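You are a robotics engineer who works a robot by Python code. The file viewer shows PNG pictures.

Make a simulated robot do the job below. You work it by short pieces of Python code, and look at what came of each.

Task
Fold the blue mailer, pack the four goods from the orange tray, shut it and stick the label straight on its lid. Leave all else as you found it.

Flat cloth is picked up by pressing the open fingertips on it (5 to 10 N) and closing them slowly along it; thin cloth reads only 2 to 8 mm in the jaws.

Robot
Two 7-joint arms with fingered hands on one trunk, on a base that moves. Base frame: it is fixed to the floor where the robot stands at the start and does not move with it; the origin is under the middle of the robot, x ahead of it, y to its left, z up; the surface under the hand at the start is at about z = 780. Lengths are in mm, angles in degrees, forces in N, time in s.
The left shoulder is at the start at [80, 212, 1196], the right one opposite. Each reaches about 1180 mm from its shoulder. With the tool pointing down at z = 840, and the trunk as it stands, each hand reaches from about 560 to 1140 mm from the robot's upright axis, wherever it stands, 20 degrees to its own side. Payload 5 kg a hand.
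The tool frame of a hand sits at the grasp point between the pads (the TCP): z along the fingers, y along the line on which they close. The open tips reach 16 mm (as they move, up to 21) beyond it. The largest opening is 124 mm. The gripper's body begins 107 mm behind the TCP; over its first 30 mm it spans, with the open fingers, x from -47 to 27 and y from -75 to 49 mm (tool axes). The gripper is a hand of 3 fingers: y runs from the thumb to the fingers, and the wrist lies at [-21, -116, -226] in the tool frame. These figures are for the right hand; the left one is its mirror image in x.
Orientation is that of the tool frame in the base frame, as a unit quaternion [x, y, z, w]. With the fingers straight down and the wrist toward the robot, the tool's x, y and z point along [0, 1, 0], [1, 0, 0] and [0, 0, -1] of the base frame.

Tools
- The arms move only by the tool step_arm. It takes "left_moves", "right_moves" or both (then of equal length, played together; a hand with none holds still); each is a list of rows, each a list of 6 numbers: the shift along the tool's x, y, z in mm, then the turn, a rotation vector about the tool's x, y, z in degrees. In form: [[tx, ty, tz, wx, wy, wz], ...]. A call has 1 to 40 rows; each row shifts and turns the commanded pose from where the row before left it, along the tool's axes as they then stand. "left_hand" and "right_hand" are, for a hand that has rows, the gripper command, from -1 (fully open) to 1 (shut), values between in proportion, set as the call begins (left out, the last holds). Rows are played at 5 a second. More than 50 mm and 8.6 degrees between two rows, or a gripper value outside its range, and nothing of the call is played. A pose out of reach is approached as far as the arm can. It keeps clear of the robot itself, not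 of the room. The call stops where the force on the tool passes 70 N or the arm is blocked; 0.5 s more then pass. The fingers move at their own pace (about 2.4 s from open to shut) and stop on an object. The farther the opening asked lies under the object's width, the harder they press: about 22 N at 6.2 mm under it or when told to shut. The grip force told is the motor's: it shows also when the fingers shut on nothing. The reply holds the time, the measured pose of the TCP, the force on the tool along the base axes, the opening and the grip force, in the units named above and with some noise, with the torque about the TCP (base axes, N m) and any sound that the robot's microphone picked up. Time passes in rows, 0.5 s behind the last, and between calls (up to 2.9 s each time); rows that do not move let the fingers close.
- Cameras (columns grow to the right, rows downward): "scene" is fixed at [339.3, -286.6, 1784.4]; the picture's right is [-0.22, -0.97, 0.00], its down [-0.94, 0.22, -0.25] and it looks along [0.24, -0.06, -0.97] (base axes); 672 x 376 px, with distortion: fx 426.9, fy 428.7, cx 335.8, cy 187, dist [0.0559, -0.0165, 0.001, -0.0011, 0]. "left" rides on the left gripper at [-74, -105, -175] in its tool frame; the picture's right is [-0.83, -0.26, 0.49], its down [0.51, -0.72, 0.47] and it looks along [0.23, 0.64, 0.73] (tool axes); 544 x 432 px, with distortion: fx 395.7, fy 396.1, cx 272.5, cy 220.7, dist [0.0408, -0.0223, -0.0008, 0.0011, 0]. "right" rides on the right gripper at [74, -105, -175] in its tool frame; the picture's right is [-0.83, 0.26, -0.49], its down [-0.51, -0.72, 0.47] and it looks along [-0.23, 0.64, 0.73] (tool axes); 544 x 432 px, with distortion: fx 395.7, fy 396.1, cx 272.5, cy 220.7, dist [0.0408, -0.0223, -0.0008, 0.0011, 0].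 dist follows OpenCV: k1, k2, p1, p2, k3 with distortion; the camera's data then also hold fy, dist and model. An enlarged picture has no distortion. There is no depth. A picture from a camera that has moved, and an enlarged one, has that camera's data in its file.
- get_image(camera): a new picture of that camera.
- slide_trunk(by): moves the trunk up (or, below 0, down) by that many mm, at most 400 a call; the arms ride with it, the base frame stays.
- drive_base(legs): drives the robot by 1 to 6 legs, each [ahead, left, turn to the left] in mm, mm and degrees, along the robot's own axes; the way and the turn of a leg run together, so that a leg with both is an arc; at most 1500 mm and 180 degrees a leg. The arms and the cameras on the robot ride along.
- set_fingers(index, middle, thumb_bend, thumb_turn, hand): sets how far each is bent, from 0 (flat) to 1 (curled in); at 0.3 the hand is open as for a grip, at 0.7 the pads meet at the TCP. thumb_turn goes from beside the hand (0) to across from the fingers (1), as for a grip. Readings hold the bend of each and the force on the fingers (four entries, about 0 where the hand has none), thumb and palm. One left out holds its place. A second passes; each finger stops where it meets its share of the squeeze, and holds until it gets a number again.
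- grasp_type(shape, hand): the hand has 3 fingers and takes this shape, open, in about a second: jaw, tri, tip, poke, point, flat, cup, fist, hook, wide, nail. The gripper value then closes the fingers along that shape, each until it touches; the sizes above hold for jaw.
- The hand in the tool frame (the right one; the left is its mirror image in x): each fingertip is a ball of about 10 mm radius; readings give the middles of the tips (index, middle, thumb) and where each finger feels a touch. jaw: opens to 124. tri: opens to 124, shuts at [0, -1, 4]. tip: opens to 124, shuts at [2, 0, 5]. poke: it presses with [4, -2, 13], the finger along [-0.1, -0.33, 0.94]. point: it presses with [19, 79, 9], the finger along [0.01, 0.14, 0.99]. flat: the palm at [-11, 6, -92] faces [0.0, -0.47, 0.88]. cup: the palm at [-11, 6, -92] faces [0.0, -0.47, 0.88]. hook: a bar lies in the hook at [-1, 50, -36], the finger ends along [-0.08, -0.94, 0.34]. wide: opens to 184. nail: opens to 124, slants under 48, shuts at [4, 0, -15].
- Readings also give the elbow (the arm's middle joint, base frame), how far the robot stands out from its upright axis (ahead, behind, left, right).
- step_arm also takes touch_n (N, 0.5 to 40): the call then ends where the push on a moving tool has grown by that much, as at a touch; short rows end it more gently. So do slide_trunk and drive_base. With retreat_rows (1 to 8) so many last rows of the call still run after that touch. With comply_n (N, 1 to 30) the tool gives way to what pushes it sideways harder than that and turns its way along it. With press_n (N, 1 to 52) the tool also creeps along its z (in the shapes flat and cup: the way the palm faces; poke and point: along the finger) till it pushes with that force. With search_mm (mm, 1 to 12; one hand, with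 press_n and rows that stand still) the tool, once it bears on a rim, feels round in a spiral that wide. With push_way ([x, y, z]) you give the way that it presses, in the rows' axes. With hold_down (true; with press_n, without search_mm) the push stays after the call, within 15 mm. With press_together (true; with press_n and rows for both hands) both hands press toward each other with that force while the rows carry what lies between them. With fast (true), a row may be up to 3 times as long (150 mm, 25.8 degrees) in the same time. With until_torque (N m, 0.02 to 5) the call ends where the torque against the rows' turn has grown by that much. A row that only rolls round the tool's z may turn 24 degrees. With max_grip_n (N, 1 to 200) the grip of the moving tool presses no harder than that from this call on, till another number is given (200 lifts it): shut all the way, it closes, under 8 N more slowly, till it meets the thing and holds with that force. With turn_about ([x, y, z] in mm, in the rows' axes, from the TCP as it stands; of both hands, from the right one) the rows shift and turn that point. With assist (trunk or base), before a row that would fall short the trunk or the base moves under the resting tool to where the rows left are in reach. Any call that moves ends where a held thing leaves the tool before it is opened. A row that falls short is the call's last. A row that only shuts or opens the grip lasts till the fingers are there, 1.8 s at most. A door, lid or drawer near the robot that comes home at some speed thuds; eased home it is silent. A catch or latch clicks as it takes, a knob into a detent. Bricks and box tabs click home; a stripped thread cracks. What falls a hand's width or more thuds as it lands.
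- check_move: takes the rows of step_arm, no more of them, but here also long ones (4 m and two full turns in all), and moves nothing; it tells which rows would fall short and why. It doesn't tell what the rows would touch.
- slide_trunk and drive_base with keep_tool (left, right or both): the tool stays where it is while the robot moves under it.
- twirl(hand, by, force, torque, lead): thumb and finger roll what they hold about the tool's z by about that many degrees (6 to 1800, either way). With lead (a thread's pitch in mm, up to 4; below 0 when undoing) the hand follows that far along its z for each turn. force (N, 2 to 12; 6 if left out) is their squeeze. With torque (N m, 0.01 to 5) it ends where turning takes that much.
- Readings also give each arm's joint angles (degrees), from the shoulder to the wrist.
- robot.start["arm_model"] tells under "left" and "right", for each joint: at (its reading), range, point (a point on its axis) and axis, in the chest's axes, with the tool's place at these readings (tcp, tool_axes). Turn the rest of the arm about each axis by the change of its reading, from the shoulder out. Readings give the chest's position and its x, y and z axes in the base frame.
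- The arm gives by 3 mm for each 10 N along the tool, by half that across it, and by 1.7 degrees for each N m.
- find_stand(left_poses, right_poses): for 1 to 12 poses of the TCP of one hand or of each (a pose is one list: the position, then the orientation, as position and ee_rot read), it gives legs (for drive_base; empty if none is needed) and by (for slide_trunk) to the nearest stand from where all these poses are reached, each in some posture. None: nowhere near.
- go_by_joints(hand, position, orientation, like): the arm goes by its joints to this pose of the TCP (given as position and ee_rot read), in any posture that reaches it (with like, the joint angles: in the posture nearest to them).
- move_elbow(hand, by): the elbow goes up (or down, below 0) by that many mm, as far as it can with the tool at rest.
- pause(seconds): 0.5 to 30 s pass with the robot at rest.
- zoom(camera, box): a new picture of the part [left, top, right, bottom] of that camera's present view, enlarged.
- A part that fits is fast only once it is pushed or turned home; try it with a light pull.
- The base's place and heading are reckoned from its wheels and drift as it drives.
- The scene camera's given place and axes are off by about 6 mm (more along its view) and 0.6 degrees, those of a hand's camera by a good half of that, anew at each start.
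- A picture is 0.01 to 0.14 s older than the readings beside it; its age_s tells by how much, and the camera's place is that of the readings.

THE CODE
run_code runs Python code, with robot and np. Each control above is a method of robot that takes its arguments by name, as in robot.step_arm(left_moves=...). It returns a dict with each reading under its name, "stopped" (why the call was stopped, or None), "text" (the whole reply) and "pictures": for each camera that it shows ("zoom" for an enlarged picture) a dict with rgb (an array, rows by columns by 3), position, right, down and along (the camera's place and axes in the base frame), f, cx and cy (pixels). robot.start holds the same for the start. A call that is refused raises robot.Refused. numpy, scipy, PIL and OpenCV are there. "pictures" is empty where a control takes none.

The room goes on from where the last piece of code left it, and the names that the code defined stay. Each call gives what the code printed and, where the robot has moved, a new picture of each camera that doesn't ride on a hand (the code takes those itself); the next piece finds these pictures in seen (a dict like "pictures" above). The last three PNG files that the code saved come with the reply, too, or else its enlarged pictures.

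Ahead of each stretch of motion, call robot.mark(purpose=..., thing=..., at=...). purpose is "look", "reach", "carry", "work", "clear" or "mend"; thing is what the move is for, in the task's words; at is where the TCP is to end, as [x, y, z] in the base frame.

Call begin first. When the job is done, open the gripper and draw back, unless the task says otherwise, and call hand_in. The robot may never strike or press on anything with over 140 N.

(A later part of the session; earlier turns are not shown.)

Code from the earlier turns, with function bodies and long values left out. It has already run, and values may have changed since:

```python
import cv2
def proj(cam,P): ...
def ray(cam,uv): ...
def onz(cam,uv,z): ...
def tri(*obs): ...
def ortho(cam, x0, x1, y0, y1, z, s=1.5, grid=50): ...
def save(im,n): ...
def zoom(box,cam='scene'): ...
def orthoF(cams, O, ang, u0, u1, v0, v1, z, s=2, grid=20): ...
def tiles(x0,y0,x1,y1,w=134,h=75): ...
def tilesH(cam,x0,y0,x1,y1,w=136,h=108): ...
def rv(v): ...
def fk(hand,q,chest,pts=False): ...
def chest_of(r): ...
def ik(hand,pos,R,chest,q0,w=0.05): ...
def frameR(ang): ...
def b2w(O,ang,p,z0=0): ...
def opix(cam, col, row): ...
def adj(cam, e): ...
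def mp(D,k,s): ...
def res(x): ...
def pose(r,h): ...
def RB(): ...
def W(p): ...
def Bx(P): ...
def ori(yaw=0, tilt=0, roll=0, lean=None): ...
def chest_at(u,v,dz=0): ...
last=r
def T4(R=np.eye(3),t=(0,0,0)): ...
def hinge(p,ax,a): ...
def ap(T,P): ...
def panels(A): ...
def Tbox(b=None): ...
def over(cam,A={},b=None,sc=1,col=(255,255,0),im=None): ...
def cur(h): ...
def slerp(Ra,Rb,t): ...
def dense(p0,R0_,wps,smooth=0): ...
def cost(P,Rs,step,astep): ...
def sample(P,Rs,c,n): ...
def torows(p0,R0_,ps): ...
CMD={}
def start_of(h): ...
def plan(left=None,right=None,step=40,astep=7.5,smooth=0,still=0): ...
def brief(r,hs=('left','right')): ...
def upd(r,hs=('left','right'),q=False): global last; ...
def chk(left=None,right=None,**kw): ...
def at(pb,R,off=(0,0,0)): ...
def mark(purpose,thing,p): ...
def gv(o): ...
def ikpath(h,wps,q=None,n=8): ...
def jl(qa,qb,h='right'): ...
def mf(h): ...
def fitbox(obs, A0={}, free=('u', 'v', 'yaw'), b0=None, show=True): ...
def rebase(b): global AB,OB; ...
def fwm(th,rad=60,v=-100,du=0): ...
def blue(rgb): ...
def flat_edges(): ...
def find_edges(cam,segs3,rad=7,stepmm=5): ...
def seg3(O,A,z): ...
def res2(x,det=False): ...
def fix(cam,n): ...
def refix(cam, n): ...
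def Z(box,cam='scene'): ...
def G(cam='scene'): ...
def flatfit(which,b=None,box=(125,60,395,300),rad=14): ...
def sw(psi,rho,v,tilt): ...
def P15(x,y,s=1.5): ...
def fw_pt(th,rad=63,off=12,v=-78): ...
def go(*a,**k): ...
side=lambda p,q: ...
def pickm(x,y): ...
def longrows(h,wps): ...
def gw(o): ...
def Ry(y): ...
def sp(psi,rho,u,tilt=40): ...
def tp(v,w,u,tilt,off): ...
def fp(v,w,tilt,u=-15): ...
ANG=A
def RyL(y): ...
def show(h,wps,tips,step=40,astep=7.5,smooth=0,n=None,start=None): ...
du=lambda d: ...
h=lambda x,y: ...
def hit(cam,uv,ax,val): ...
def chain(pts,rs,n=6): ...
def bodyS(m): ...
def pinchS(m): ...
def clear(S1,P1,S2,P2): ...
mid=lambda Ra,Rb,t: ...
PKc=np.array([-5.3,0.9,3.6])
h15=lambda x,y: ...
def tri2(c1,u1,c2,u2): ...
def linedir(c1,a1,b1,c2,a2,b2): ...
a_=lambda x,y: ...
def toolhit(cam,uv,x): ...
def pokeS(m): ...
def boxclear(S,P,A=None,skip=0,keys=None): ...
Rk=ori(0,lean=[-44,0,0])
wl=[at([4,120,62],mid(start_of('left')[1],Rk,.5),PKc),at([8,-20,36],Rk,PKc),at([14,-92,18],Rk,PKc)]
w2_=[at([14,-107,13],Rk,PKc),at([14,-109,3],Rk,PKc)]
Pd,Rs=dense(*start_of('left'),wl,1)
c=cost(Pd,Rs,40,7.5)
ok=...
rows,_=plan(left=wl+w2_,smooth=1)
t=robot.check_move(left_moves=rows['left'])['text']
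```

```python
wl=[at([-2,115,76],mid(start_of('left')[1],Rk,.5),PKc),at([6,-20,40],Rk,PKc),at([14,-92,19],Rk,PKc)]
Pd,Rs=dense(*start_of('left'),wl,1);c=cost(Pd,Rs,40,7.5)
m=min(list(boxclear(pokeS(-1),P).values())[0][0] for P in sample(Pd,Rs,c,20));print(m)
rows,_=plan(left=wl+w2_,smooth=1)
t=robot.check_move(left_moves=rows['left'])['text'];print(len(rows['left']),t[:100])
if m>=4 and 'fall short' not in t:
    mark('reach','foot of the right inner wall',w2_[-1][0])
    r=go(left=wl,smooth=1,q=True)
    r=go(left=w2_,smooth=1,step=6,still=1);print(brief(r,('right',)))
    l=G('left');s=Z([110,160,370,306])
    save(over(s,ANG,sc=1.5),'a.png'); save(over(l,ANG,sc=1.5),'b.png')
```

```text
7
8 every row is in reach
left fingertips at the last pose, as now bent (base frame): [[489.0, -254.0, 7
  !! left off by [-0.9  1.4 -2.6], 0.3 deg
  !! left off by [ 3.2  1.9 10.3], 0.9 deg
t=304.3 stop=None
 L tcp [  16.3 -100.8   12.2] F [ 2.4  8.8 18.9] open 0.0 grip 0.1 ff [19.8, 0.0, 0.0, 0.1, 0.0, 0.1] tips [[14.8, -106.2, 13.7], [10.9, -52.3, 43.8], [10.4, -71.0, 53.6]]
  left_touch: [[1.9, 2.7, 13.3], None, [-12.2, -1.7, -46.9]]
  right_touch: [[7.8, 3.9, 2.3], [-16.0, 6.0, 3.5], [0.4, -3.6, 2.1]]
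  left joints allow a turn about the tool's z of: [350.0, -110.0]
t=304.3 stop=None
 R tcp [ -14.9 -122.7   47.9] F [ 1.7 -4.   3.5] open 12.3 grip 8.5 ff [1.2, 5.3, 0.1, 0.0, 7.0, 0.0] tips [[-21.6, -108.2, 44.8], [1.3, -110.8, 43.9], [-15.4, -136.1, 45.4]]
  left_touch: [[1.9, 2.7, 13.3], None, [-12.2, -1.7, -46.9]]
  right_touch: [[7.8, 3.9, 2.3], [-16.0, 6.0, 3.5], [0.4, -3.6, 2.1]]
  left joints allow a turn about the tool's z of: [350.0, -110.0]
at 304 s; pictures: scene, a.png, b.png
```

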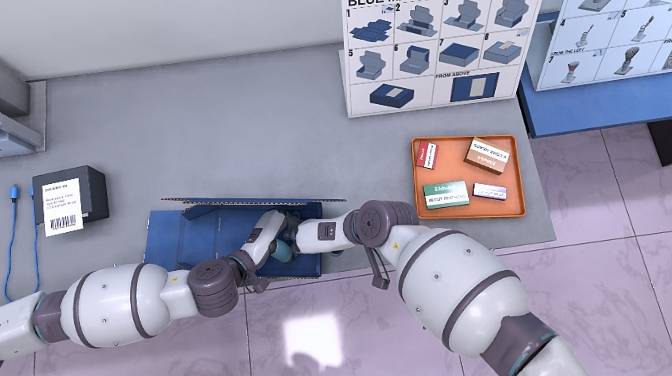

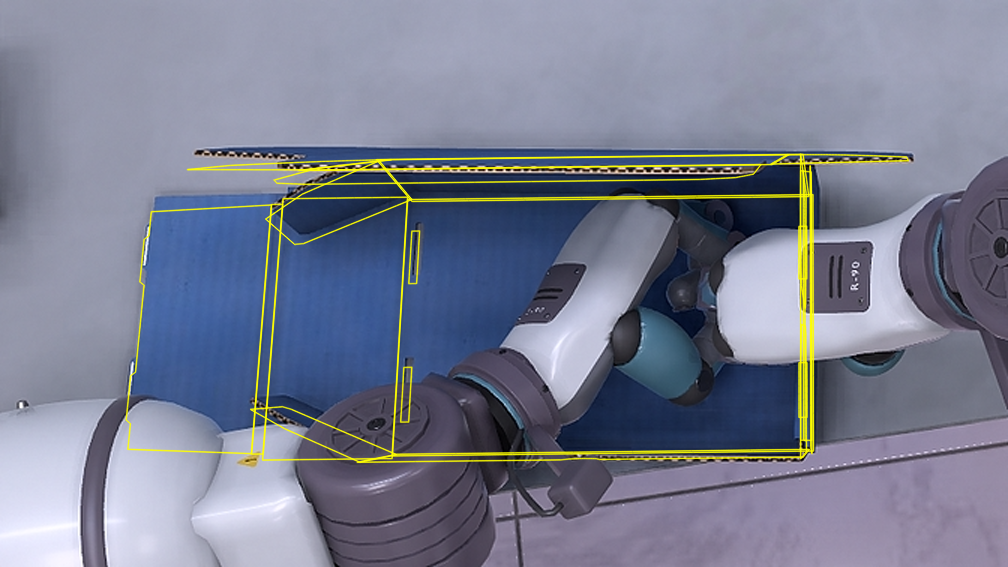

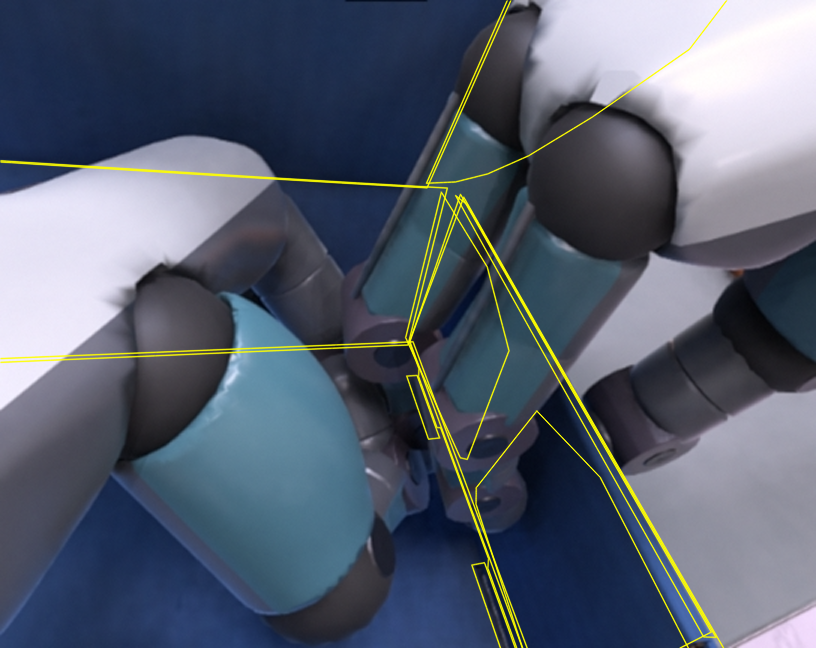

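```python
Rr=ori(88.5,3)
wr=[(W([-16,-123.5,70]),Rr),(W([-18,-124.5,92]),Rr),(W([-18,-127.5,103]),Rr)]
rows,_=plan(right=wr,smooth=1,step=14)
t=robot.check_move(right_moves=rows['right'])['text'];print(len(rows['right']),t[:100])
if 'fall short' not in t:
    mark('reach','top of the right inner wall',wr[-1][0])
    r=go(right=wr,smooth=1,step=14,right_hand=0.76,max_grip_n=200);print(brief(r,('left',)))
    l=G('left');r_=G('right')
    z1=Z([290,230,520,432],'left');im=np.clip((z1['rgb']/150.)**0.7*255,0,255).astype(np.uint8);save(cv2.resize(im,None,fx=1.5,fy=1.5),'a.png')
    save(over(l,ANG,sc=1.5),'b.png');save(over(r_,ANG,sc=1.5),'c.png')
```

```text
5 every row is in reach
right fingertips at the last pose, as now bent (base frame): [[449.0, -253.0, 
t=306.5 stop=None
 R tcp [ -17.3 -128.3  104.1] F [ 0.2 -0.3 -0.1] open 21.9 grip 0.0 ff [0.1, 0.0, 0.0, 0.1, 0.1, 0.0] tips [[-25.5, -108.1, 100.5], [-1.2, -108.8, 99.9], [-18.2, -149.2, 99.7]]
  left_touch: [[2.2, 3.3, 12.9], None, None]
  right joints allow a turn about the tool's z of: [40.0, -70.0]
t=306.5 stop=None
 L tcp [  14.6 -103.7   12.6] F [-1.2  1.5 18.7] open 0.0 grip 0.0 ff [19.7, 0.1, 0.0, 0.1, 0.0, 0.0] tips [[14.1, -110.1, 13.7], [9.3, -55.4, 44.4], [9.8, -75.6, 54.5]]
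  left_touch: [[2.2, 3.3, 12.9], None, None]
  right joints allow a turn about the tool's z of: [40.0, -70.0]
at 307 s; pictures: scene, a.png, b.png, c.png
```

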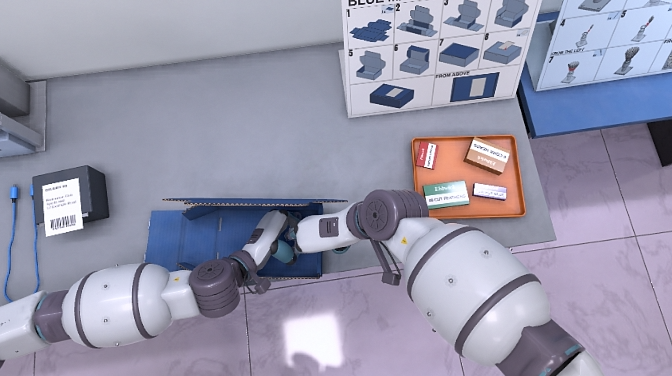

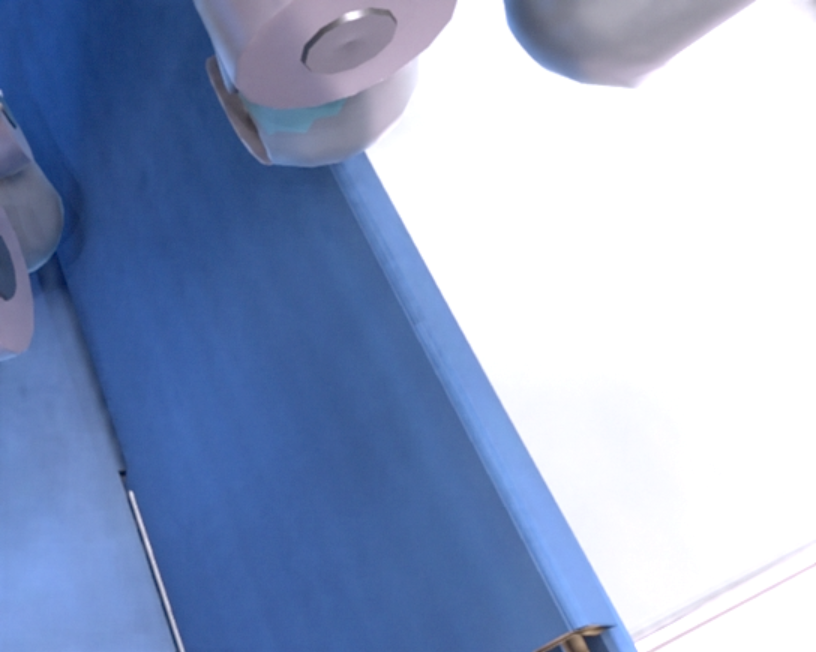

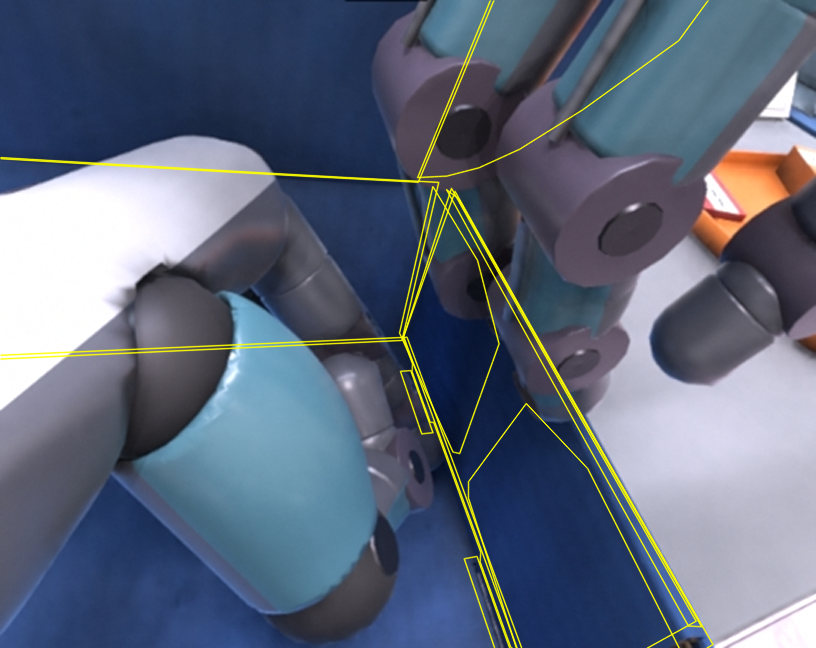

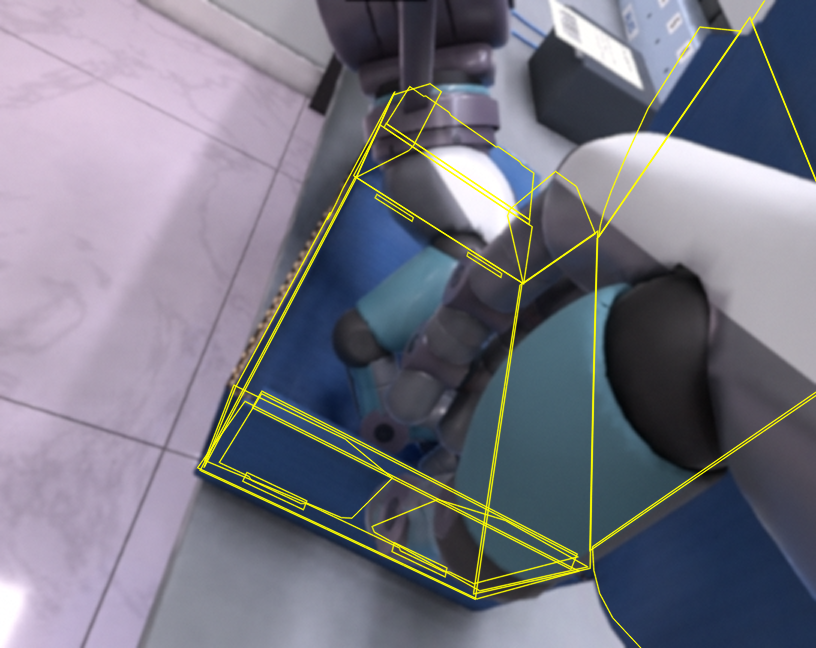

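```python
zt=Z([310,362,390,432],'left');im=np.clip((zt['rgb']/150.)**0.7*255,0,255).astype(np.uint8);save(cv2.resize(im,None,fx=1.5,fy=1.5),'a.png')
zb=Z([430,392,480,432],'left');save(cv2.resize(zb['rgb'],None,fx=1.5,fy=1.5),'b.png')
za=Z([140,245,190,285],'right');save(cv2.resize(za['rgb'],None,fx=1.5,fy=1.5),'c.png');print(Bx(zt['position']).round(0),Bx(za['position']).round(0))
```

```text
[-94. -33. 185.] [ -91. -237.  272.]
at 307 s; pictures: a.png, b.png, c.png
```

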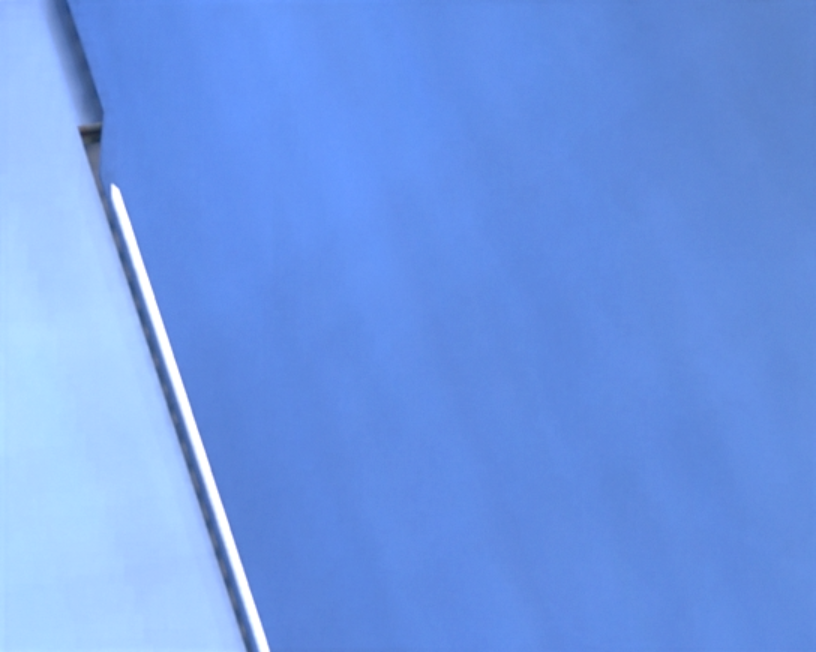

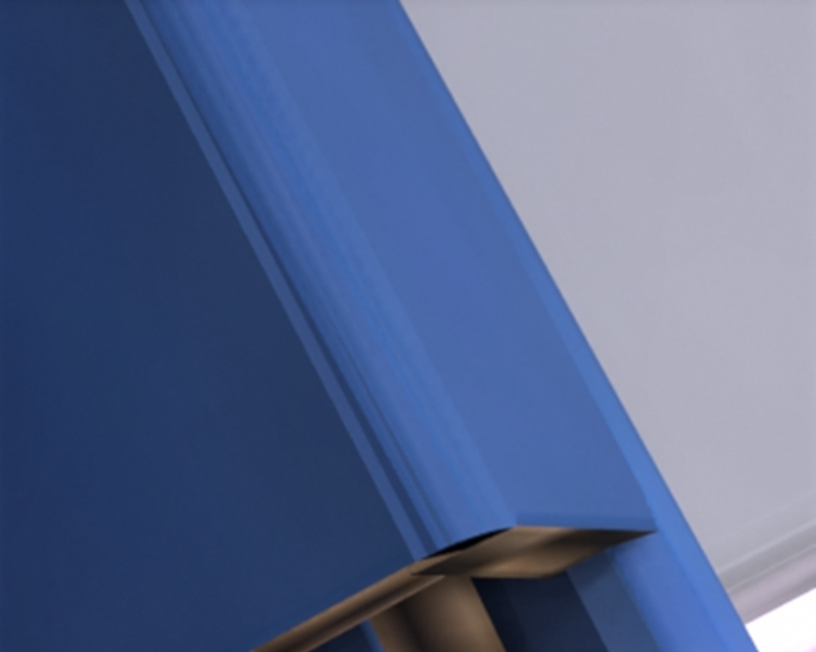

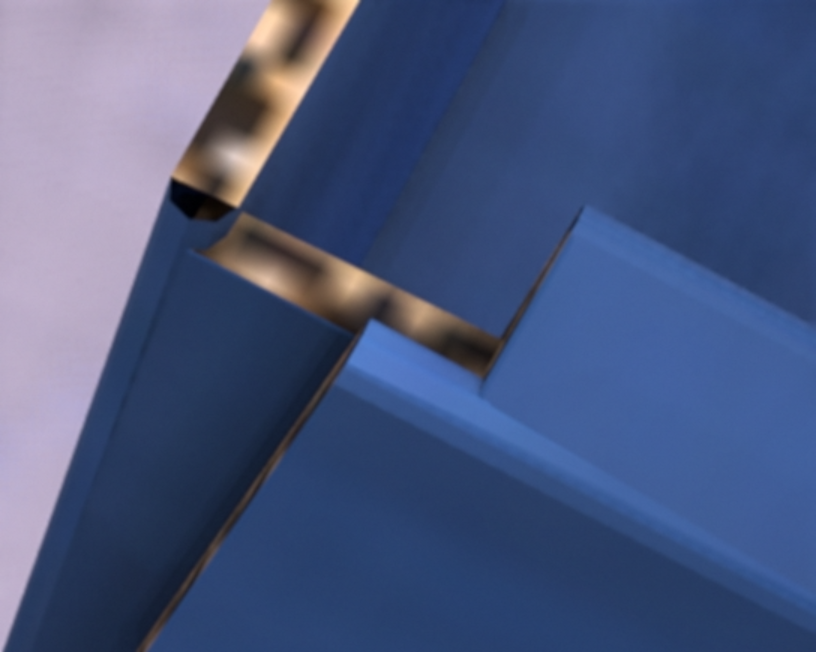

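```python
Pa,e1=tri2(za,h15(483,392),zb,h15(655,531));Pb,e2=tri2(za,h15(572,228),zb,h15(515,526))
print(Pa.round(1),Pb.round(1),e1,e2,np.degrees(np.arctan2((Pb-Pa)[2],(Pb-Pa)[1])))
print('dir',linedir(za,h15(572,228),h15(816,358),zb,h15(515,526),h15(238,0)).round(3))
for uv in((515,526),(238,0),(417,560),(125,0)): print(hit(zb,h15(*uv),2,Pb[2]-(2 if uv[0] in(417,125) else 0)))
print('slot',hit(zt,h15(80,128),2,2.5),hit(zt,h15(245,650),2,2.5))
```

```text
[ -75.5 -124.4   77. ] [ -75.4 -119.1   80.1] 2.3879394866540737 2.2071173861697226 30.304715574890402
dir [-1.    0.02 -0.01]
[ -76.6 -119.1   80.1]
[ -67.4 -119.3   80.1]
[ -76.3 -118.4   78.1]
[ -66.5 -118.6   78.1]
slot [ -27.3 -117.1    2.5] [ -53.2 -116.3    2.5]
at 307 s; pictures: none, as the robot has not moved
```

```python
wr=[(W([-16,-127.3,98]),Rr),(W([-16,-127,68]),Rr)]
rows,_=plan(right=wr,step=4)
t=robot.check_move(right_moves=rows['right'])['text'];print(len(rows['right']),t[:100])
if 'fall short' not in t:
    mark('work','top of the right inner wall',wr[-1][0])
    r=go(right=wr,step=4,still=2,right_hand=1.0);print(brief(r,('left',)))
    def looktab():
        global zt,zb,za
        zt=Z([310,362,390,432],'left');im=np.clip((zt['rgb']/150.)**0.7*255,0,255).astype(np.uint8);save(cv2.resize(im,None,fx=1.5,fy=1.5),'a.png')
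        zb=Z([290,230,520,432],'left');save(cv2.resize(zb['rgb'],None,fx=1.5,fy=1.5),'b.png')
        za=Z([130,215,260,319],'right');save(cv2.resize(za['rgb'],None,fx=1.5,fy=1.5),'c.png')
    looktab()
```

```text
9 every row is in reach
right fingertips at the last pose, as now bent (base frame): [[451.0, -246.0, 
  !! right off by [ 0.   3.4 18.9], 0.5 deg
t=308.8 stop=None
 R tcp [ -16.  -123.6   86.9] F [-0.6  6.1 34.2] open 0.5 grip 4.8 ff [8.6, 19.9, 0.1, 0.0, 11.0, 0.0] tips [[-24.1, -117.2, 83.2], [-0.3, -116.6, 85.3], [-16.3, -132.4, 83.4]]
  left_mean force: [-0.68, -1.13, 16.46]
  left_touch: [[1.8, 5.7, 13.6], None, None]
  right_mean force: [0.8, 6.67, 35.36]
  right_touch: [[8.9, 1.2, 7.7], [-16.0, 1.9, 9.8], [1.0, -4.4, 9.1]]
  right joints allow a turn about the tool's z of: [40.0, -70.0]
t=308.8 stop=None
 L tcp [  11.9 -103.    13.8] F [-0.7 -2.  16.2] open 0.0 grip 0.1 ff [16.7, 0.1, 0.0, 0.0, 0.1, 0.1] tips [[13.7, -109.1, 13.9], [6.7, -54.6, 45.4], [7.7, -74.7, 56.3]]
  left_mean force: [-0.68, -1.13, 16.46]
  left_touch: [[1.8, 5.7, 13.6], None, None]
  right_mean force: [0.8, 6.67, 35.36]
  right_touch: [[8.9, 1.2, 7.7], [-16.0, 1.9, 9.8], [1.0, -4.4, 9.1]]
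  right joints allow a turn about the tool's z of: [40.0, -70.0]
at 309 s; pictures: scene, a.png, b.png, c.png
```

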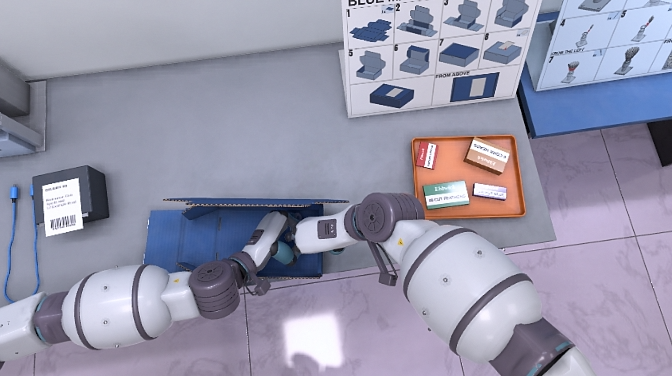

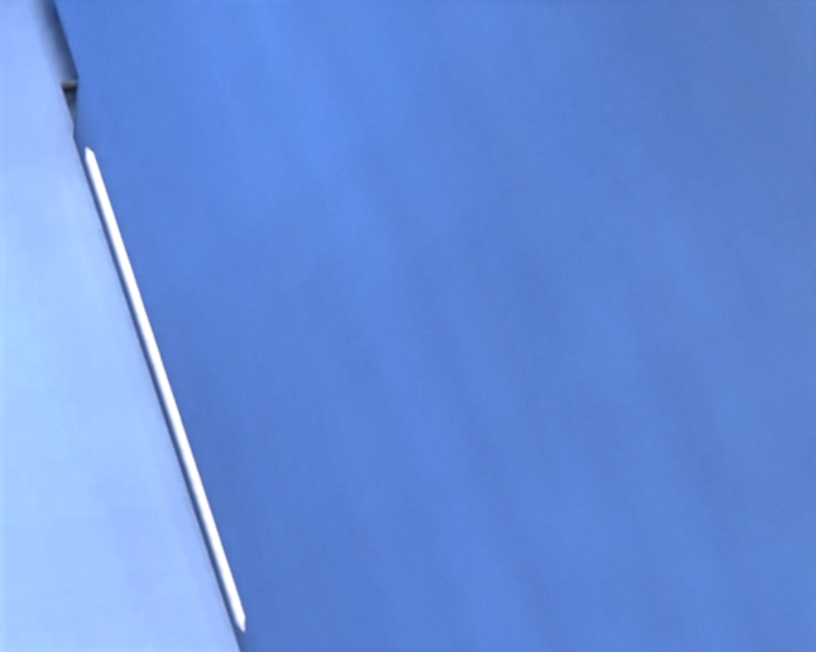

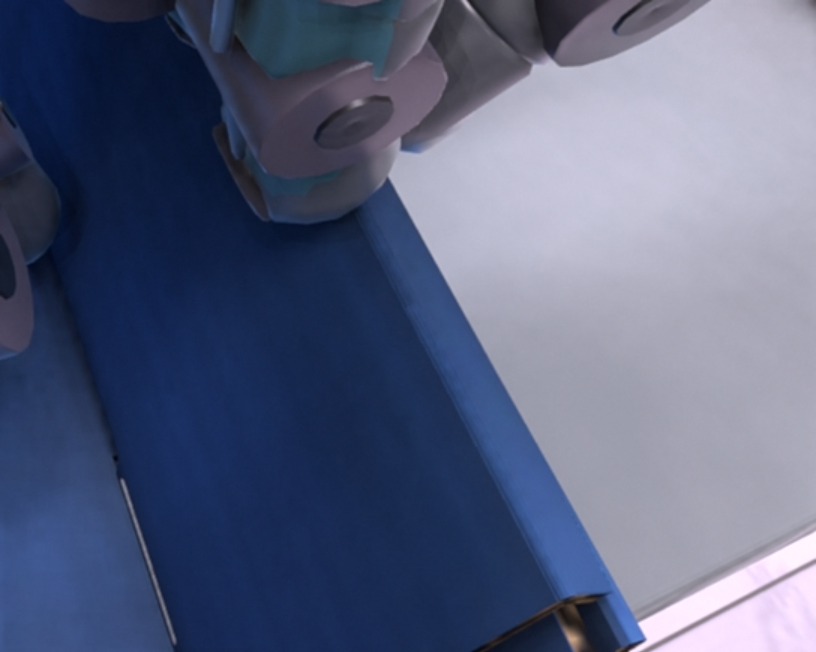

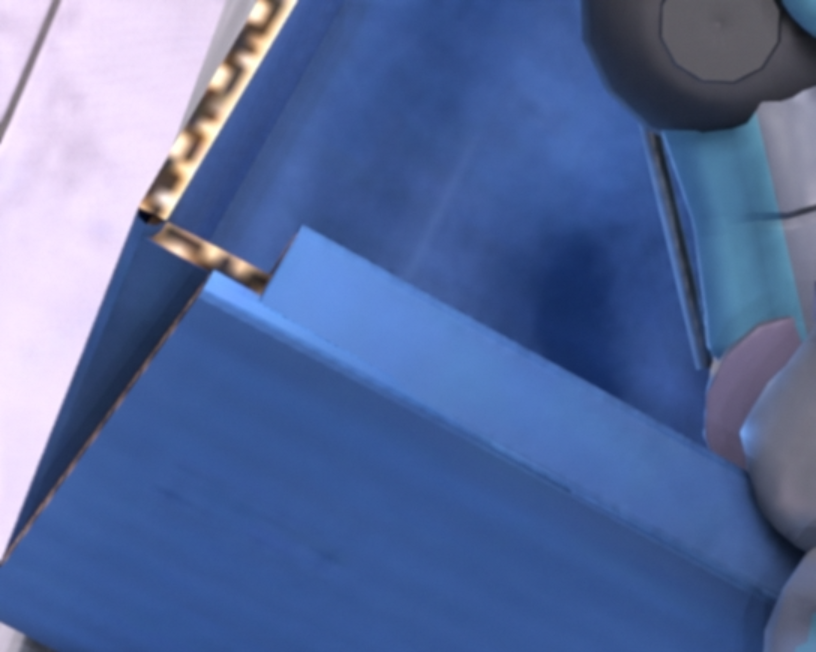

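```python
wl=[at([14,-111,14],Rk,PKc),at([14,-117,15],Rk,PKc)]
mark('work','right inner wall of the blue mailer',wl[-1][0])
r=go(left=wl,step=4,still=2);print(brief(r,('right',)));looktab()
```

```text
!! left off by [1.  2.1 0.1], 0.8 deg
t=310.5 stop=None
 L tcp [  14.1 -108.5   14. ] F [-0.7  6.  -1. ] open 0.0 grip 0.0 ff [6.6, 0.1, 0.0, 0.0, 0.0, 0.0] tips [[17.7, -114.3, 13.9], [8.9, -60.7, 46.6], [10.1, -81.1, 57.1]]
  left_mean force: [2.01, 6.71, -1.26]
  left_touch: [[-7.8, 8.8, 14.9], None, None]
  right_mean force: [-3.03, 1.52, 35.1]
  right_touch: [[9.6, 0.0, 7.8], [-14.2, 0.9, 9.5], [0.0, -5.4, 9.4]]
  left joints allow a turn about the tool's z of: [350.0, -110.0]
t=310.5 stop=None
 R tcp [ -16.5 -126.1   85.8] F [-3.1  1.2 34.4] open 0.6 grip 4.7 ff [7.4, 14.2, 0.0, 0.0, 18.1, 0.1] tips [[-24.7, -119.8, 82.1], [-0.3, -120.5, 83.1], [-16.6, -135.6, 82.6]]
  left_mean force: [2.01, 6.71, -1.26]
  left_touch: [[-7.8, 8.8, 14.9], None, None]
  right_mean force: [-3.03, 1.52, 35.1]
  right_touch: [[9.6, 0.0, 7.8], [-14.2, 0.9, 9.5], [0.0, -5.4, 9.4]]
  left joints allow a turn about the tool's z of: [350.0, -110.0]
at 311 s; pictures: scene, a.png, b.png, c.png
```

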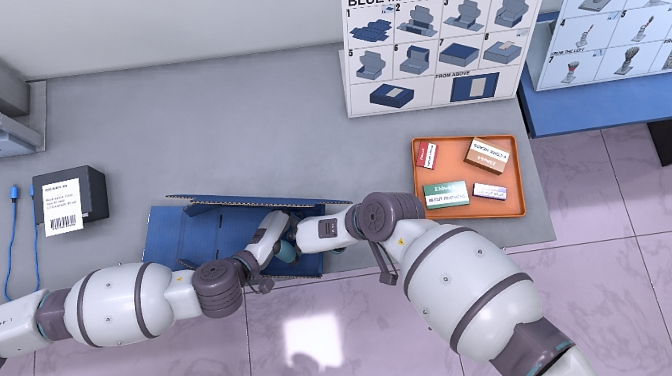

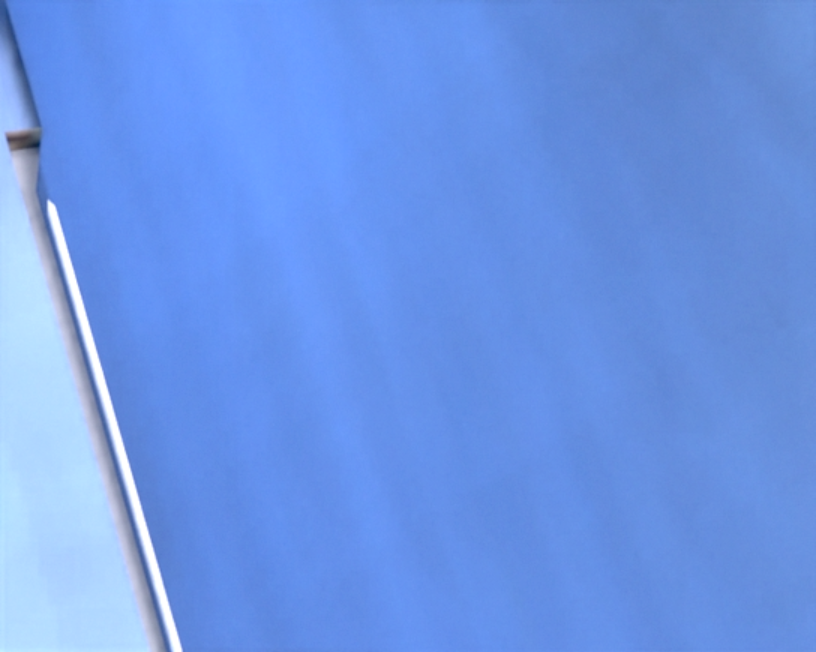

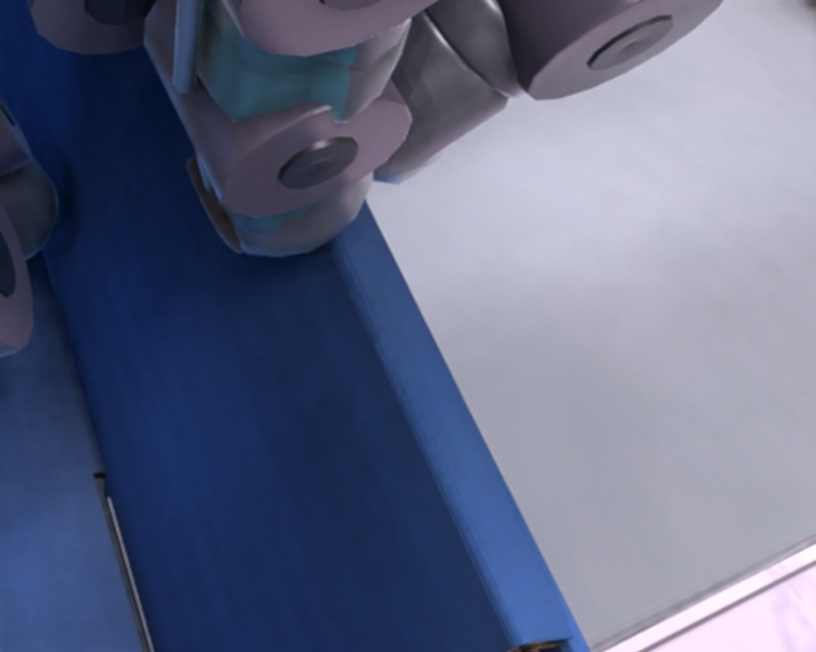

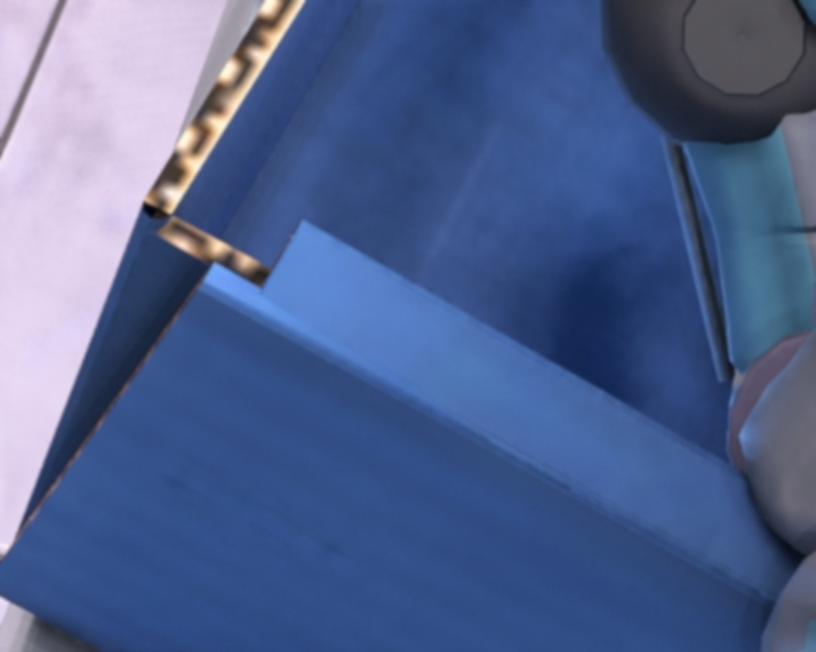

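```python
TFs=np.array([0,6,4.])
p,R=CMD['right'];c0=Bx(p+R@TFs);print(c0.round(1),last['right_joint angles'])
for tl in(-7,-4,-1):
    wr=[at([c0[0],c0[1]+1,c0[2]-10],ori(88.5,tl),TFs)]
    rows,_=plan(right=wr,step=3)
    t=robot.check_move(right_moves=rows['right'])['text'];print(tl,len(rows['right']),t[:100])
    if 'fall short' not in t: break
mark('work','top of the right inner wall',wr[-1][0])
r=go(right=wr,step=3,still=2);print(brief(r,('left',)));looktab()
```

```text
[ -15.8 -120.8   64.3] [-41.7, 137.9, 48.8, 95.6, -31.3, 44.0, 98.2]
-7 4 every row is in reach
right fingertips at the last pose, as now bent (base frame): [[448.0, -259.0, 
  !! right off by [ 1.4  4.2 25.4], 0.7 deg
t=311.9 stop=None
 R tcp [ -14.6 -121.1   84.4] F [-3.   1.3 48.5] open 1.4 grip 5.3 ff [8.3, 10.5, 0.0, 0.0, 32.9, 0.0] tips [[-24.0, -117.1, 80.3], [1.7, -116.0, 80.8], [-14.7, -132.6, 83.0]]
  left_mean force: [3.3, 5.94, -1.31]
  left_touch: [[-8.0, 8.8, 15.1], None, None]
  right_mean force: [-4.77, 2.17, 50.61]
  right_touch: [[8.9, 0.0, 8.0], [-16.7, 0.8, 8.8], [-0.1, -7.2, 7.9]]
  right joints allow a turn about the tool's z of: [30.0, -50.0]
t=311.9 stop=None
 L tcp [  12.6 -108.1   16.5] F [ 1.6  6.8 -1.2] open 0.0 grip 0.0 ff [6.3, 0.0, 0.1, 0.0, 0.1, 0.1] tips [[16.3, -113.9, 16.4], [7.3, -60.2, 48.9], [8.5, -80.5, 59.5]]
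  left_mean force: [3.3, 5.94, -1.31]
  left_touch: [[-8.0, 8.8, 15.1], None, None]
  right_mean force: [-4.77, 2.17, 50.61]
  right_touch: [[8.9, 0.0, 8.0], [-16.7, 0.8, 8.8], [-0.1, -7.2, 7.9]]
  right joints allow a turn about the tool's z of: [30.0, -50.0]
at 312 s; pictures: scene, a.png, b.png, c.png
```

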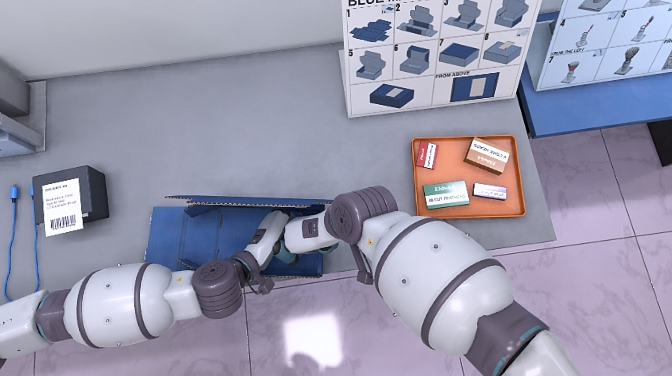

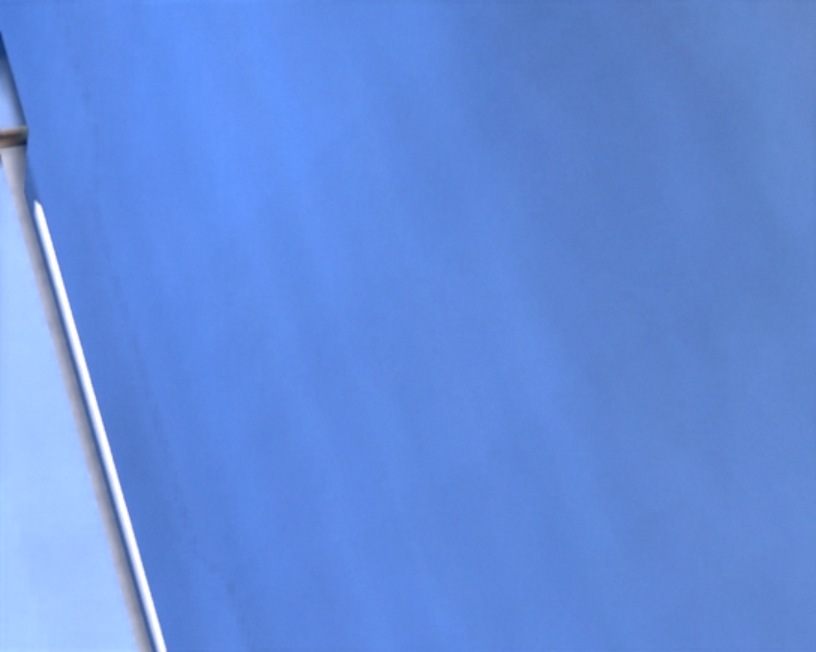

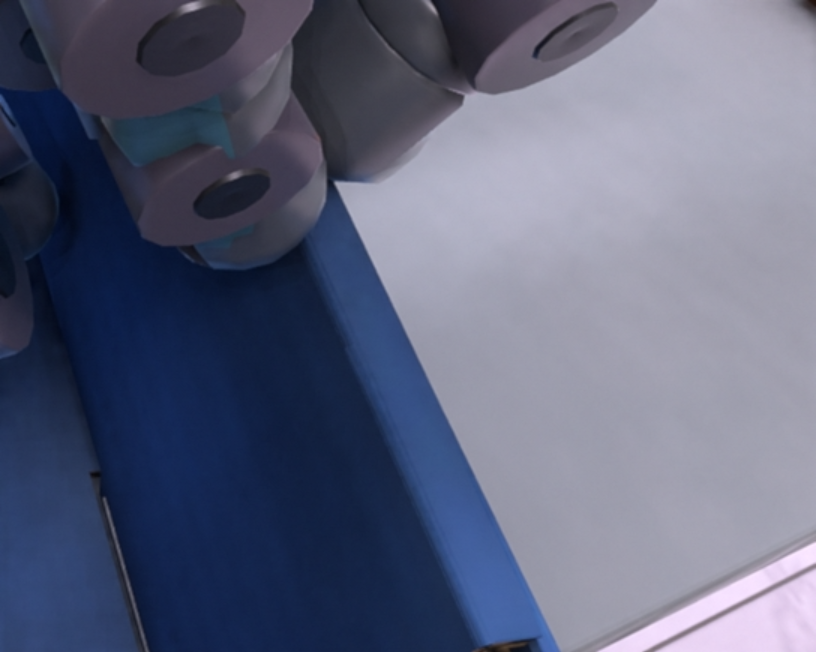

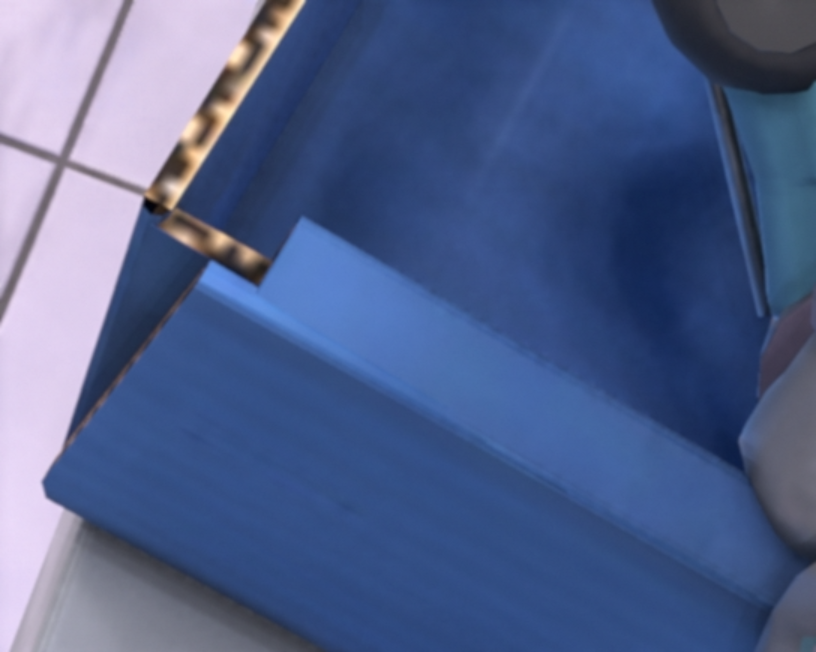

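```python
wl=[at([15,-116.5,4],Rk,PKc)]
mark('work','right inner wall of the blue mailer',wl[-1][0])
r=go(left=wl,step=4,q=True)
TF2=np.array([0,19.5,4.5]);Rr=ori(88.5,18)
p,R=CMD['right']
wr=[(W([-15,-122.5,99]),ori(88.5,-2)),at([-15,-118.5,100],Rr,TF2)]
rows,_=plan(right=wr,step=15,smooth=1)
t=robot.check_move(right_moves=rows['right'])['text'];print(len(rows['right']),t[:100])
if 'fall short' not in t:
    mark('mend','top of the right inner wall',wr[-1][0])
    r=go(right=wr,step=15,smooth=1,right_hand=0.76);print(brief(r,('left',)));print(r['right_fingertips'])
    zt=Z([300,362,380,432],'left');im=np.clip((zt['rgb']/150.)**0.7*255,0,255).astype(np.uint8);save(cv2.resize(im,None,fx=1.5,fy=1.5),'a.png')
    zb=Z([290,230,520,432],'left');save(cv2.resize(zb['rgb'],None,fx=1.5,fy=1.5),'b.png')
    za=Z([130,215,330,375],'right');save(cv2.resize(za['rgb'],None,fx=1.5,fy=1.5),'c.png')
```

```text
!! left off by [ 0.1  2.4 11. ], 1.0 deg
6 every row is in reach
right fingertips at the last pose, as now bent (base frame): [[446.0, -271.0, 
  !! right off by [-0.5 -2.5  1.4], 0.5 deg
t=314.8 stop=None
 R tcp [ -16.  -141.    99.6] F [-0.2  0.2 -0.7] open 20.8 grip 0.1 ff [0.0, 0.0, 0.0, 0.0, 0.0, 0.1] tips [[-24.4, -119.8, 101.2], [-0.1, -120.0, 101.8], [-16.6, -160.9, 89.7]]
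  left_touch: [[1.3, 5.9, 12.7], None, None]
  right joints allow a turn about the tool's z of: [80.0, -290.0]
t=314.8 stop=None
 L tcp [  14.1 -111.    13.1] F [-1.9  1.9 16.3] open 0.0 grip 0.1 ff [18.2, 0.0, 0.0, 0.1, 0.0, 0.0] tips [[16.1, -116.0, 13.3], [8.9, -62.7, 45.0], [8.3, -82.8, 55.9]]
  left_touch: [[1.3, 5.9, 12.7], None, None]
  right joints allow a turn about the tool's z of: [80.0, -290.0]
[[8.9, 20.4, 4.9], [-15.4, 21.0, 4.3], [0.0, -22.0, 3.5]]
at 315 s; pictures: scene, a.png, b.png, c.png
```

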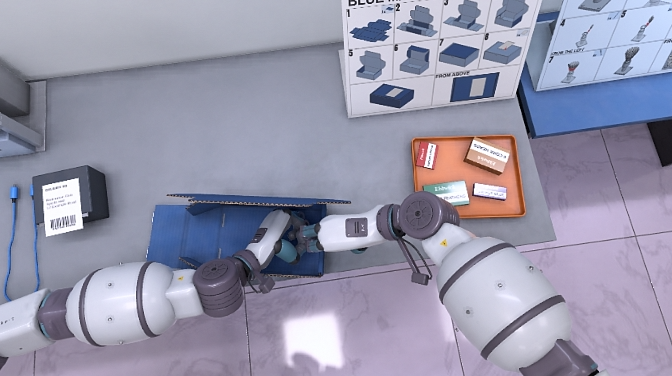

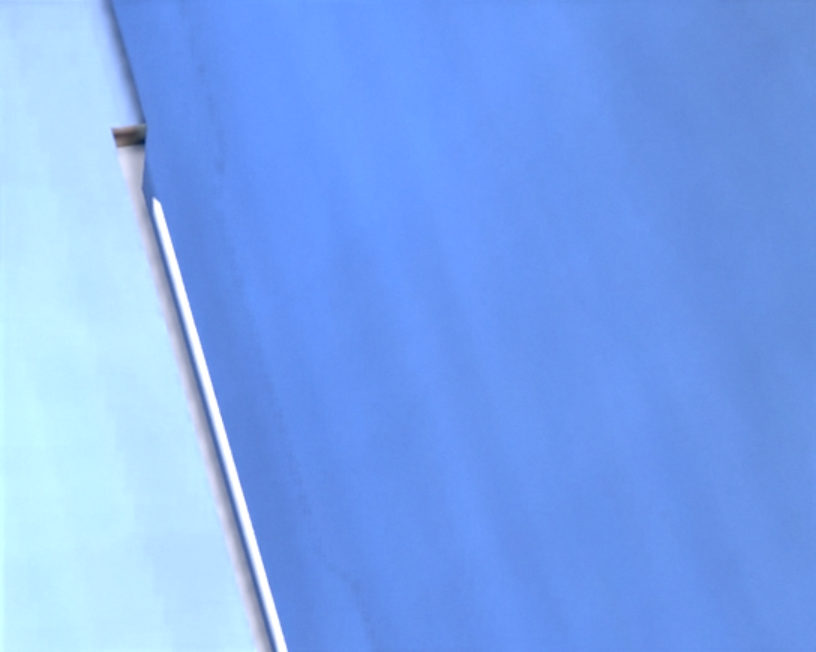

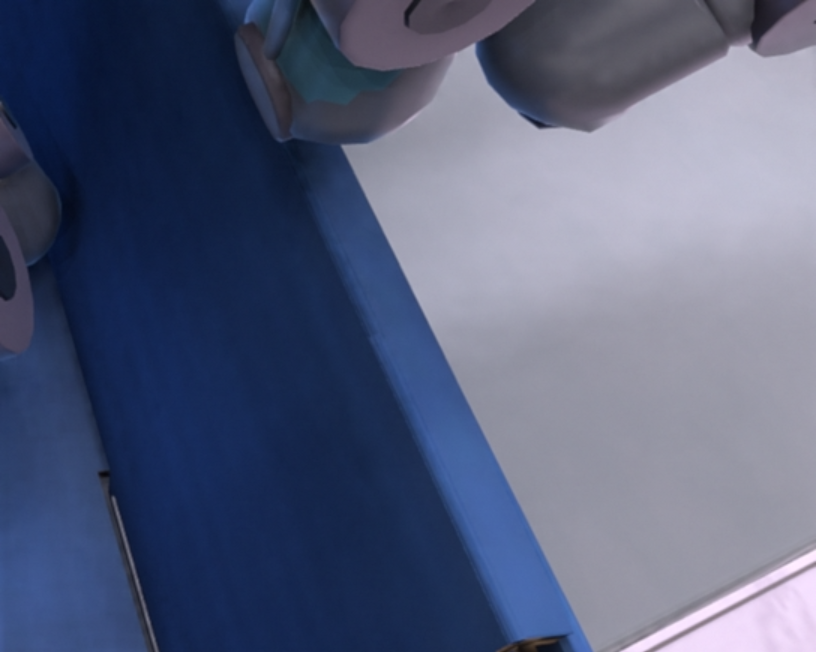

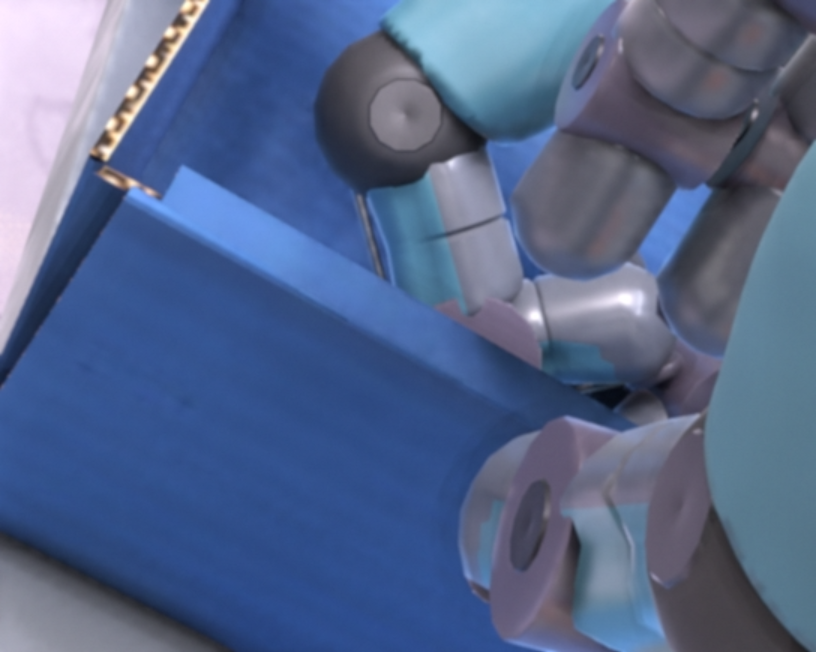

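```python
Pa,e1=tri2(za,h15(160,203),zb,h15(568,634));Pb,e2=tri2(za,h15(181,169),zb,h15(535,637))
print(Pa.round(1),Pb.round(1),e1,e2)
for uv in((535,637),(385,335),(325,205)): print(hit(zb,h15(*uv),2,Pb[2]))
for uv in((181,169),(450,317),(625,420)): print(hit(za,h15(*uv),2,Pb[2]))
print('slot',hit(zt,h15(112,128),2,2.5),hit(zt,h15(258,650),2,2.5))
p,R=cur('right')
for cam in(zb,za):
    c0=p+R@np.array(last['right_fingertips'][0]);print(((proj(cam,c0)+.5)*1.5).round(0),10*1.5*cam['f']/np.linalg.norm(c0-cam['position']))
```

```text
[ -73.6 -128.8   75.8] [ -73.4 -123.6   78.1] 1.7428968190156742 2.026925434081836
[ -74.4 -123.5   78.1]
[ -44.8 -124.3   78.1]
[ -28.7 -125.3   78.1]
[ -72.4 -123.4   78.1]
[ -29.4 -124.7   78.1]
[   0.7 -126.8   78.1]
slot [ -25.2 -122.1    2.5] [ -50.9 -120.6    2.5]
[353.  43.] 95.70938736026835
[571. 212.] 72.15406719525028
at 315 s; pictures: none, as the robot has not moved
```

```python
TF2=np.array([0,20.7,4.6]);Rr=ori(87,18)
print(Bx(start_of('right')[0]+start_of('right')[1]@TF2).round(1))
wr=[at([-15,-123,92],Rr,TF2),at([-15,-123.5,64],Rr,TF2)]
mark('work','top of the right inner wall',wr[-1][0])
r=go(right=wr,step=5,still=2);print(brief(r,('left',)));print(r['right_fingertips'])
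def looktab():
    global zt,zb,za
    zt=Z([300,362,380,432],'left');im=np.clip((zt['rgb']/150.)**0.7*255,0,255).astype(np.uint8);save(cv2.resize(im,None,fx=1.5,fy=1.5),'a.png')
    zb=Z([290,230,520,432],'left');save(cv2.resize(zb['rgb'],None,fx=1.5,fy=1.5),'b.png')
    za=Z([130,195,330,355],'right');save(cv2.resize(za['rgb'],None,fx=1.5,fy=1.5),'c.png')
looktab()
```

```text
[ -15.5 -119.8  101.5]
  !! right off by [-0.2  3.1  4.6], 0.2 deg
t=317.3 stop=None
 R tcp [ -16.3 -141.4   66.5] F [0.8 6.5 3.1] open 22.2 grip 0.0 ff [3.1, 3.5, 0.0, 0.0, 0.1, 0.0] tips [[-24.0, -119.6, 67.9], [0.8, -120.9, 67.7], [-17.3, -161.2, 56.4]]
  left_mean force: [-2.36, -0.07, 17.49]
  left_touch: [[2.7, 6.7, 11.8], None, None]
  right_mean force: [2.07, 5.56, 3.71]
  right_touch: [[9.3, 14.0, 3.0], [-15.8, 14.1, 2.8], None]
  right joints allow a turn about the tool's z of: [210.0, -360.0]
t=317.3 stop=None
 L tcp [  14.  -112.3   13.9] F [-2.5 -0.7 18.8] open 0.0 grip 0.0 ff [19.2, 0.0, 0.0, 0.0, 0.1, 0.1] tips [[16.7, -118.0, 13.5], [8.9, -63.9, 45.4], [9.2, -83.2, 55.8]]
  left_mean force: [-2.36, -0.07, 17.49]
  left_touch: [[2.7, 6.7, 11.8], None, None]
  right_mean force: [2.07, 5.56, 3.71]
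  right_touch: [[9.3, 14.0, 3.0], [-15.8, 14.1, 2.8], None]
  right joints allow a turn about the tool's z of: [210.0, -360.0]
[[8.7, 20.8, 5.4], [-16.1, 20.6, 5.6], [0.0, -22.0, 3.5]]
at 317 s; pictures: scene, a.png, b.png, c.png
```

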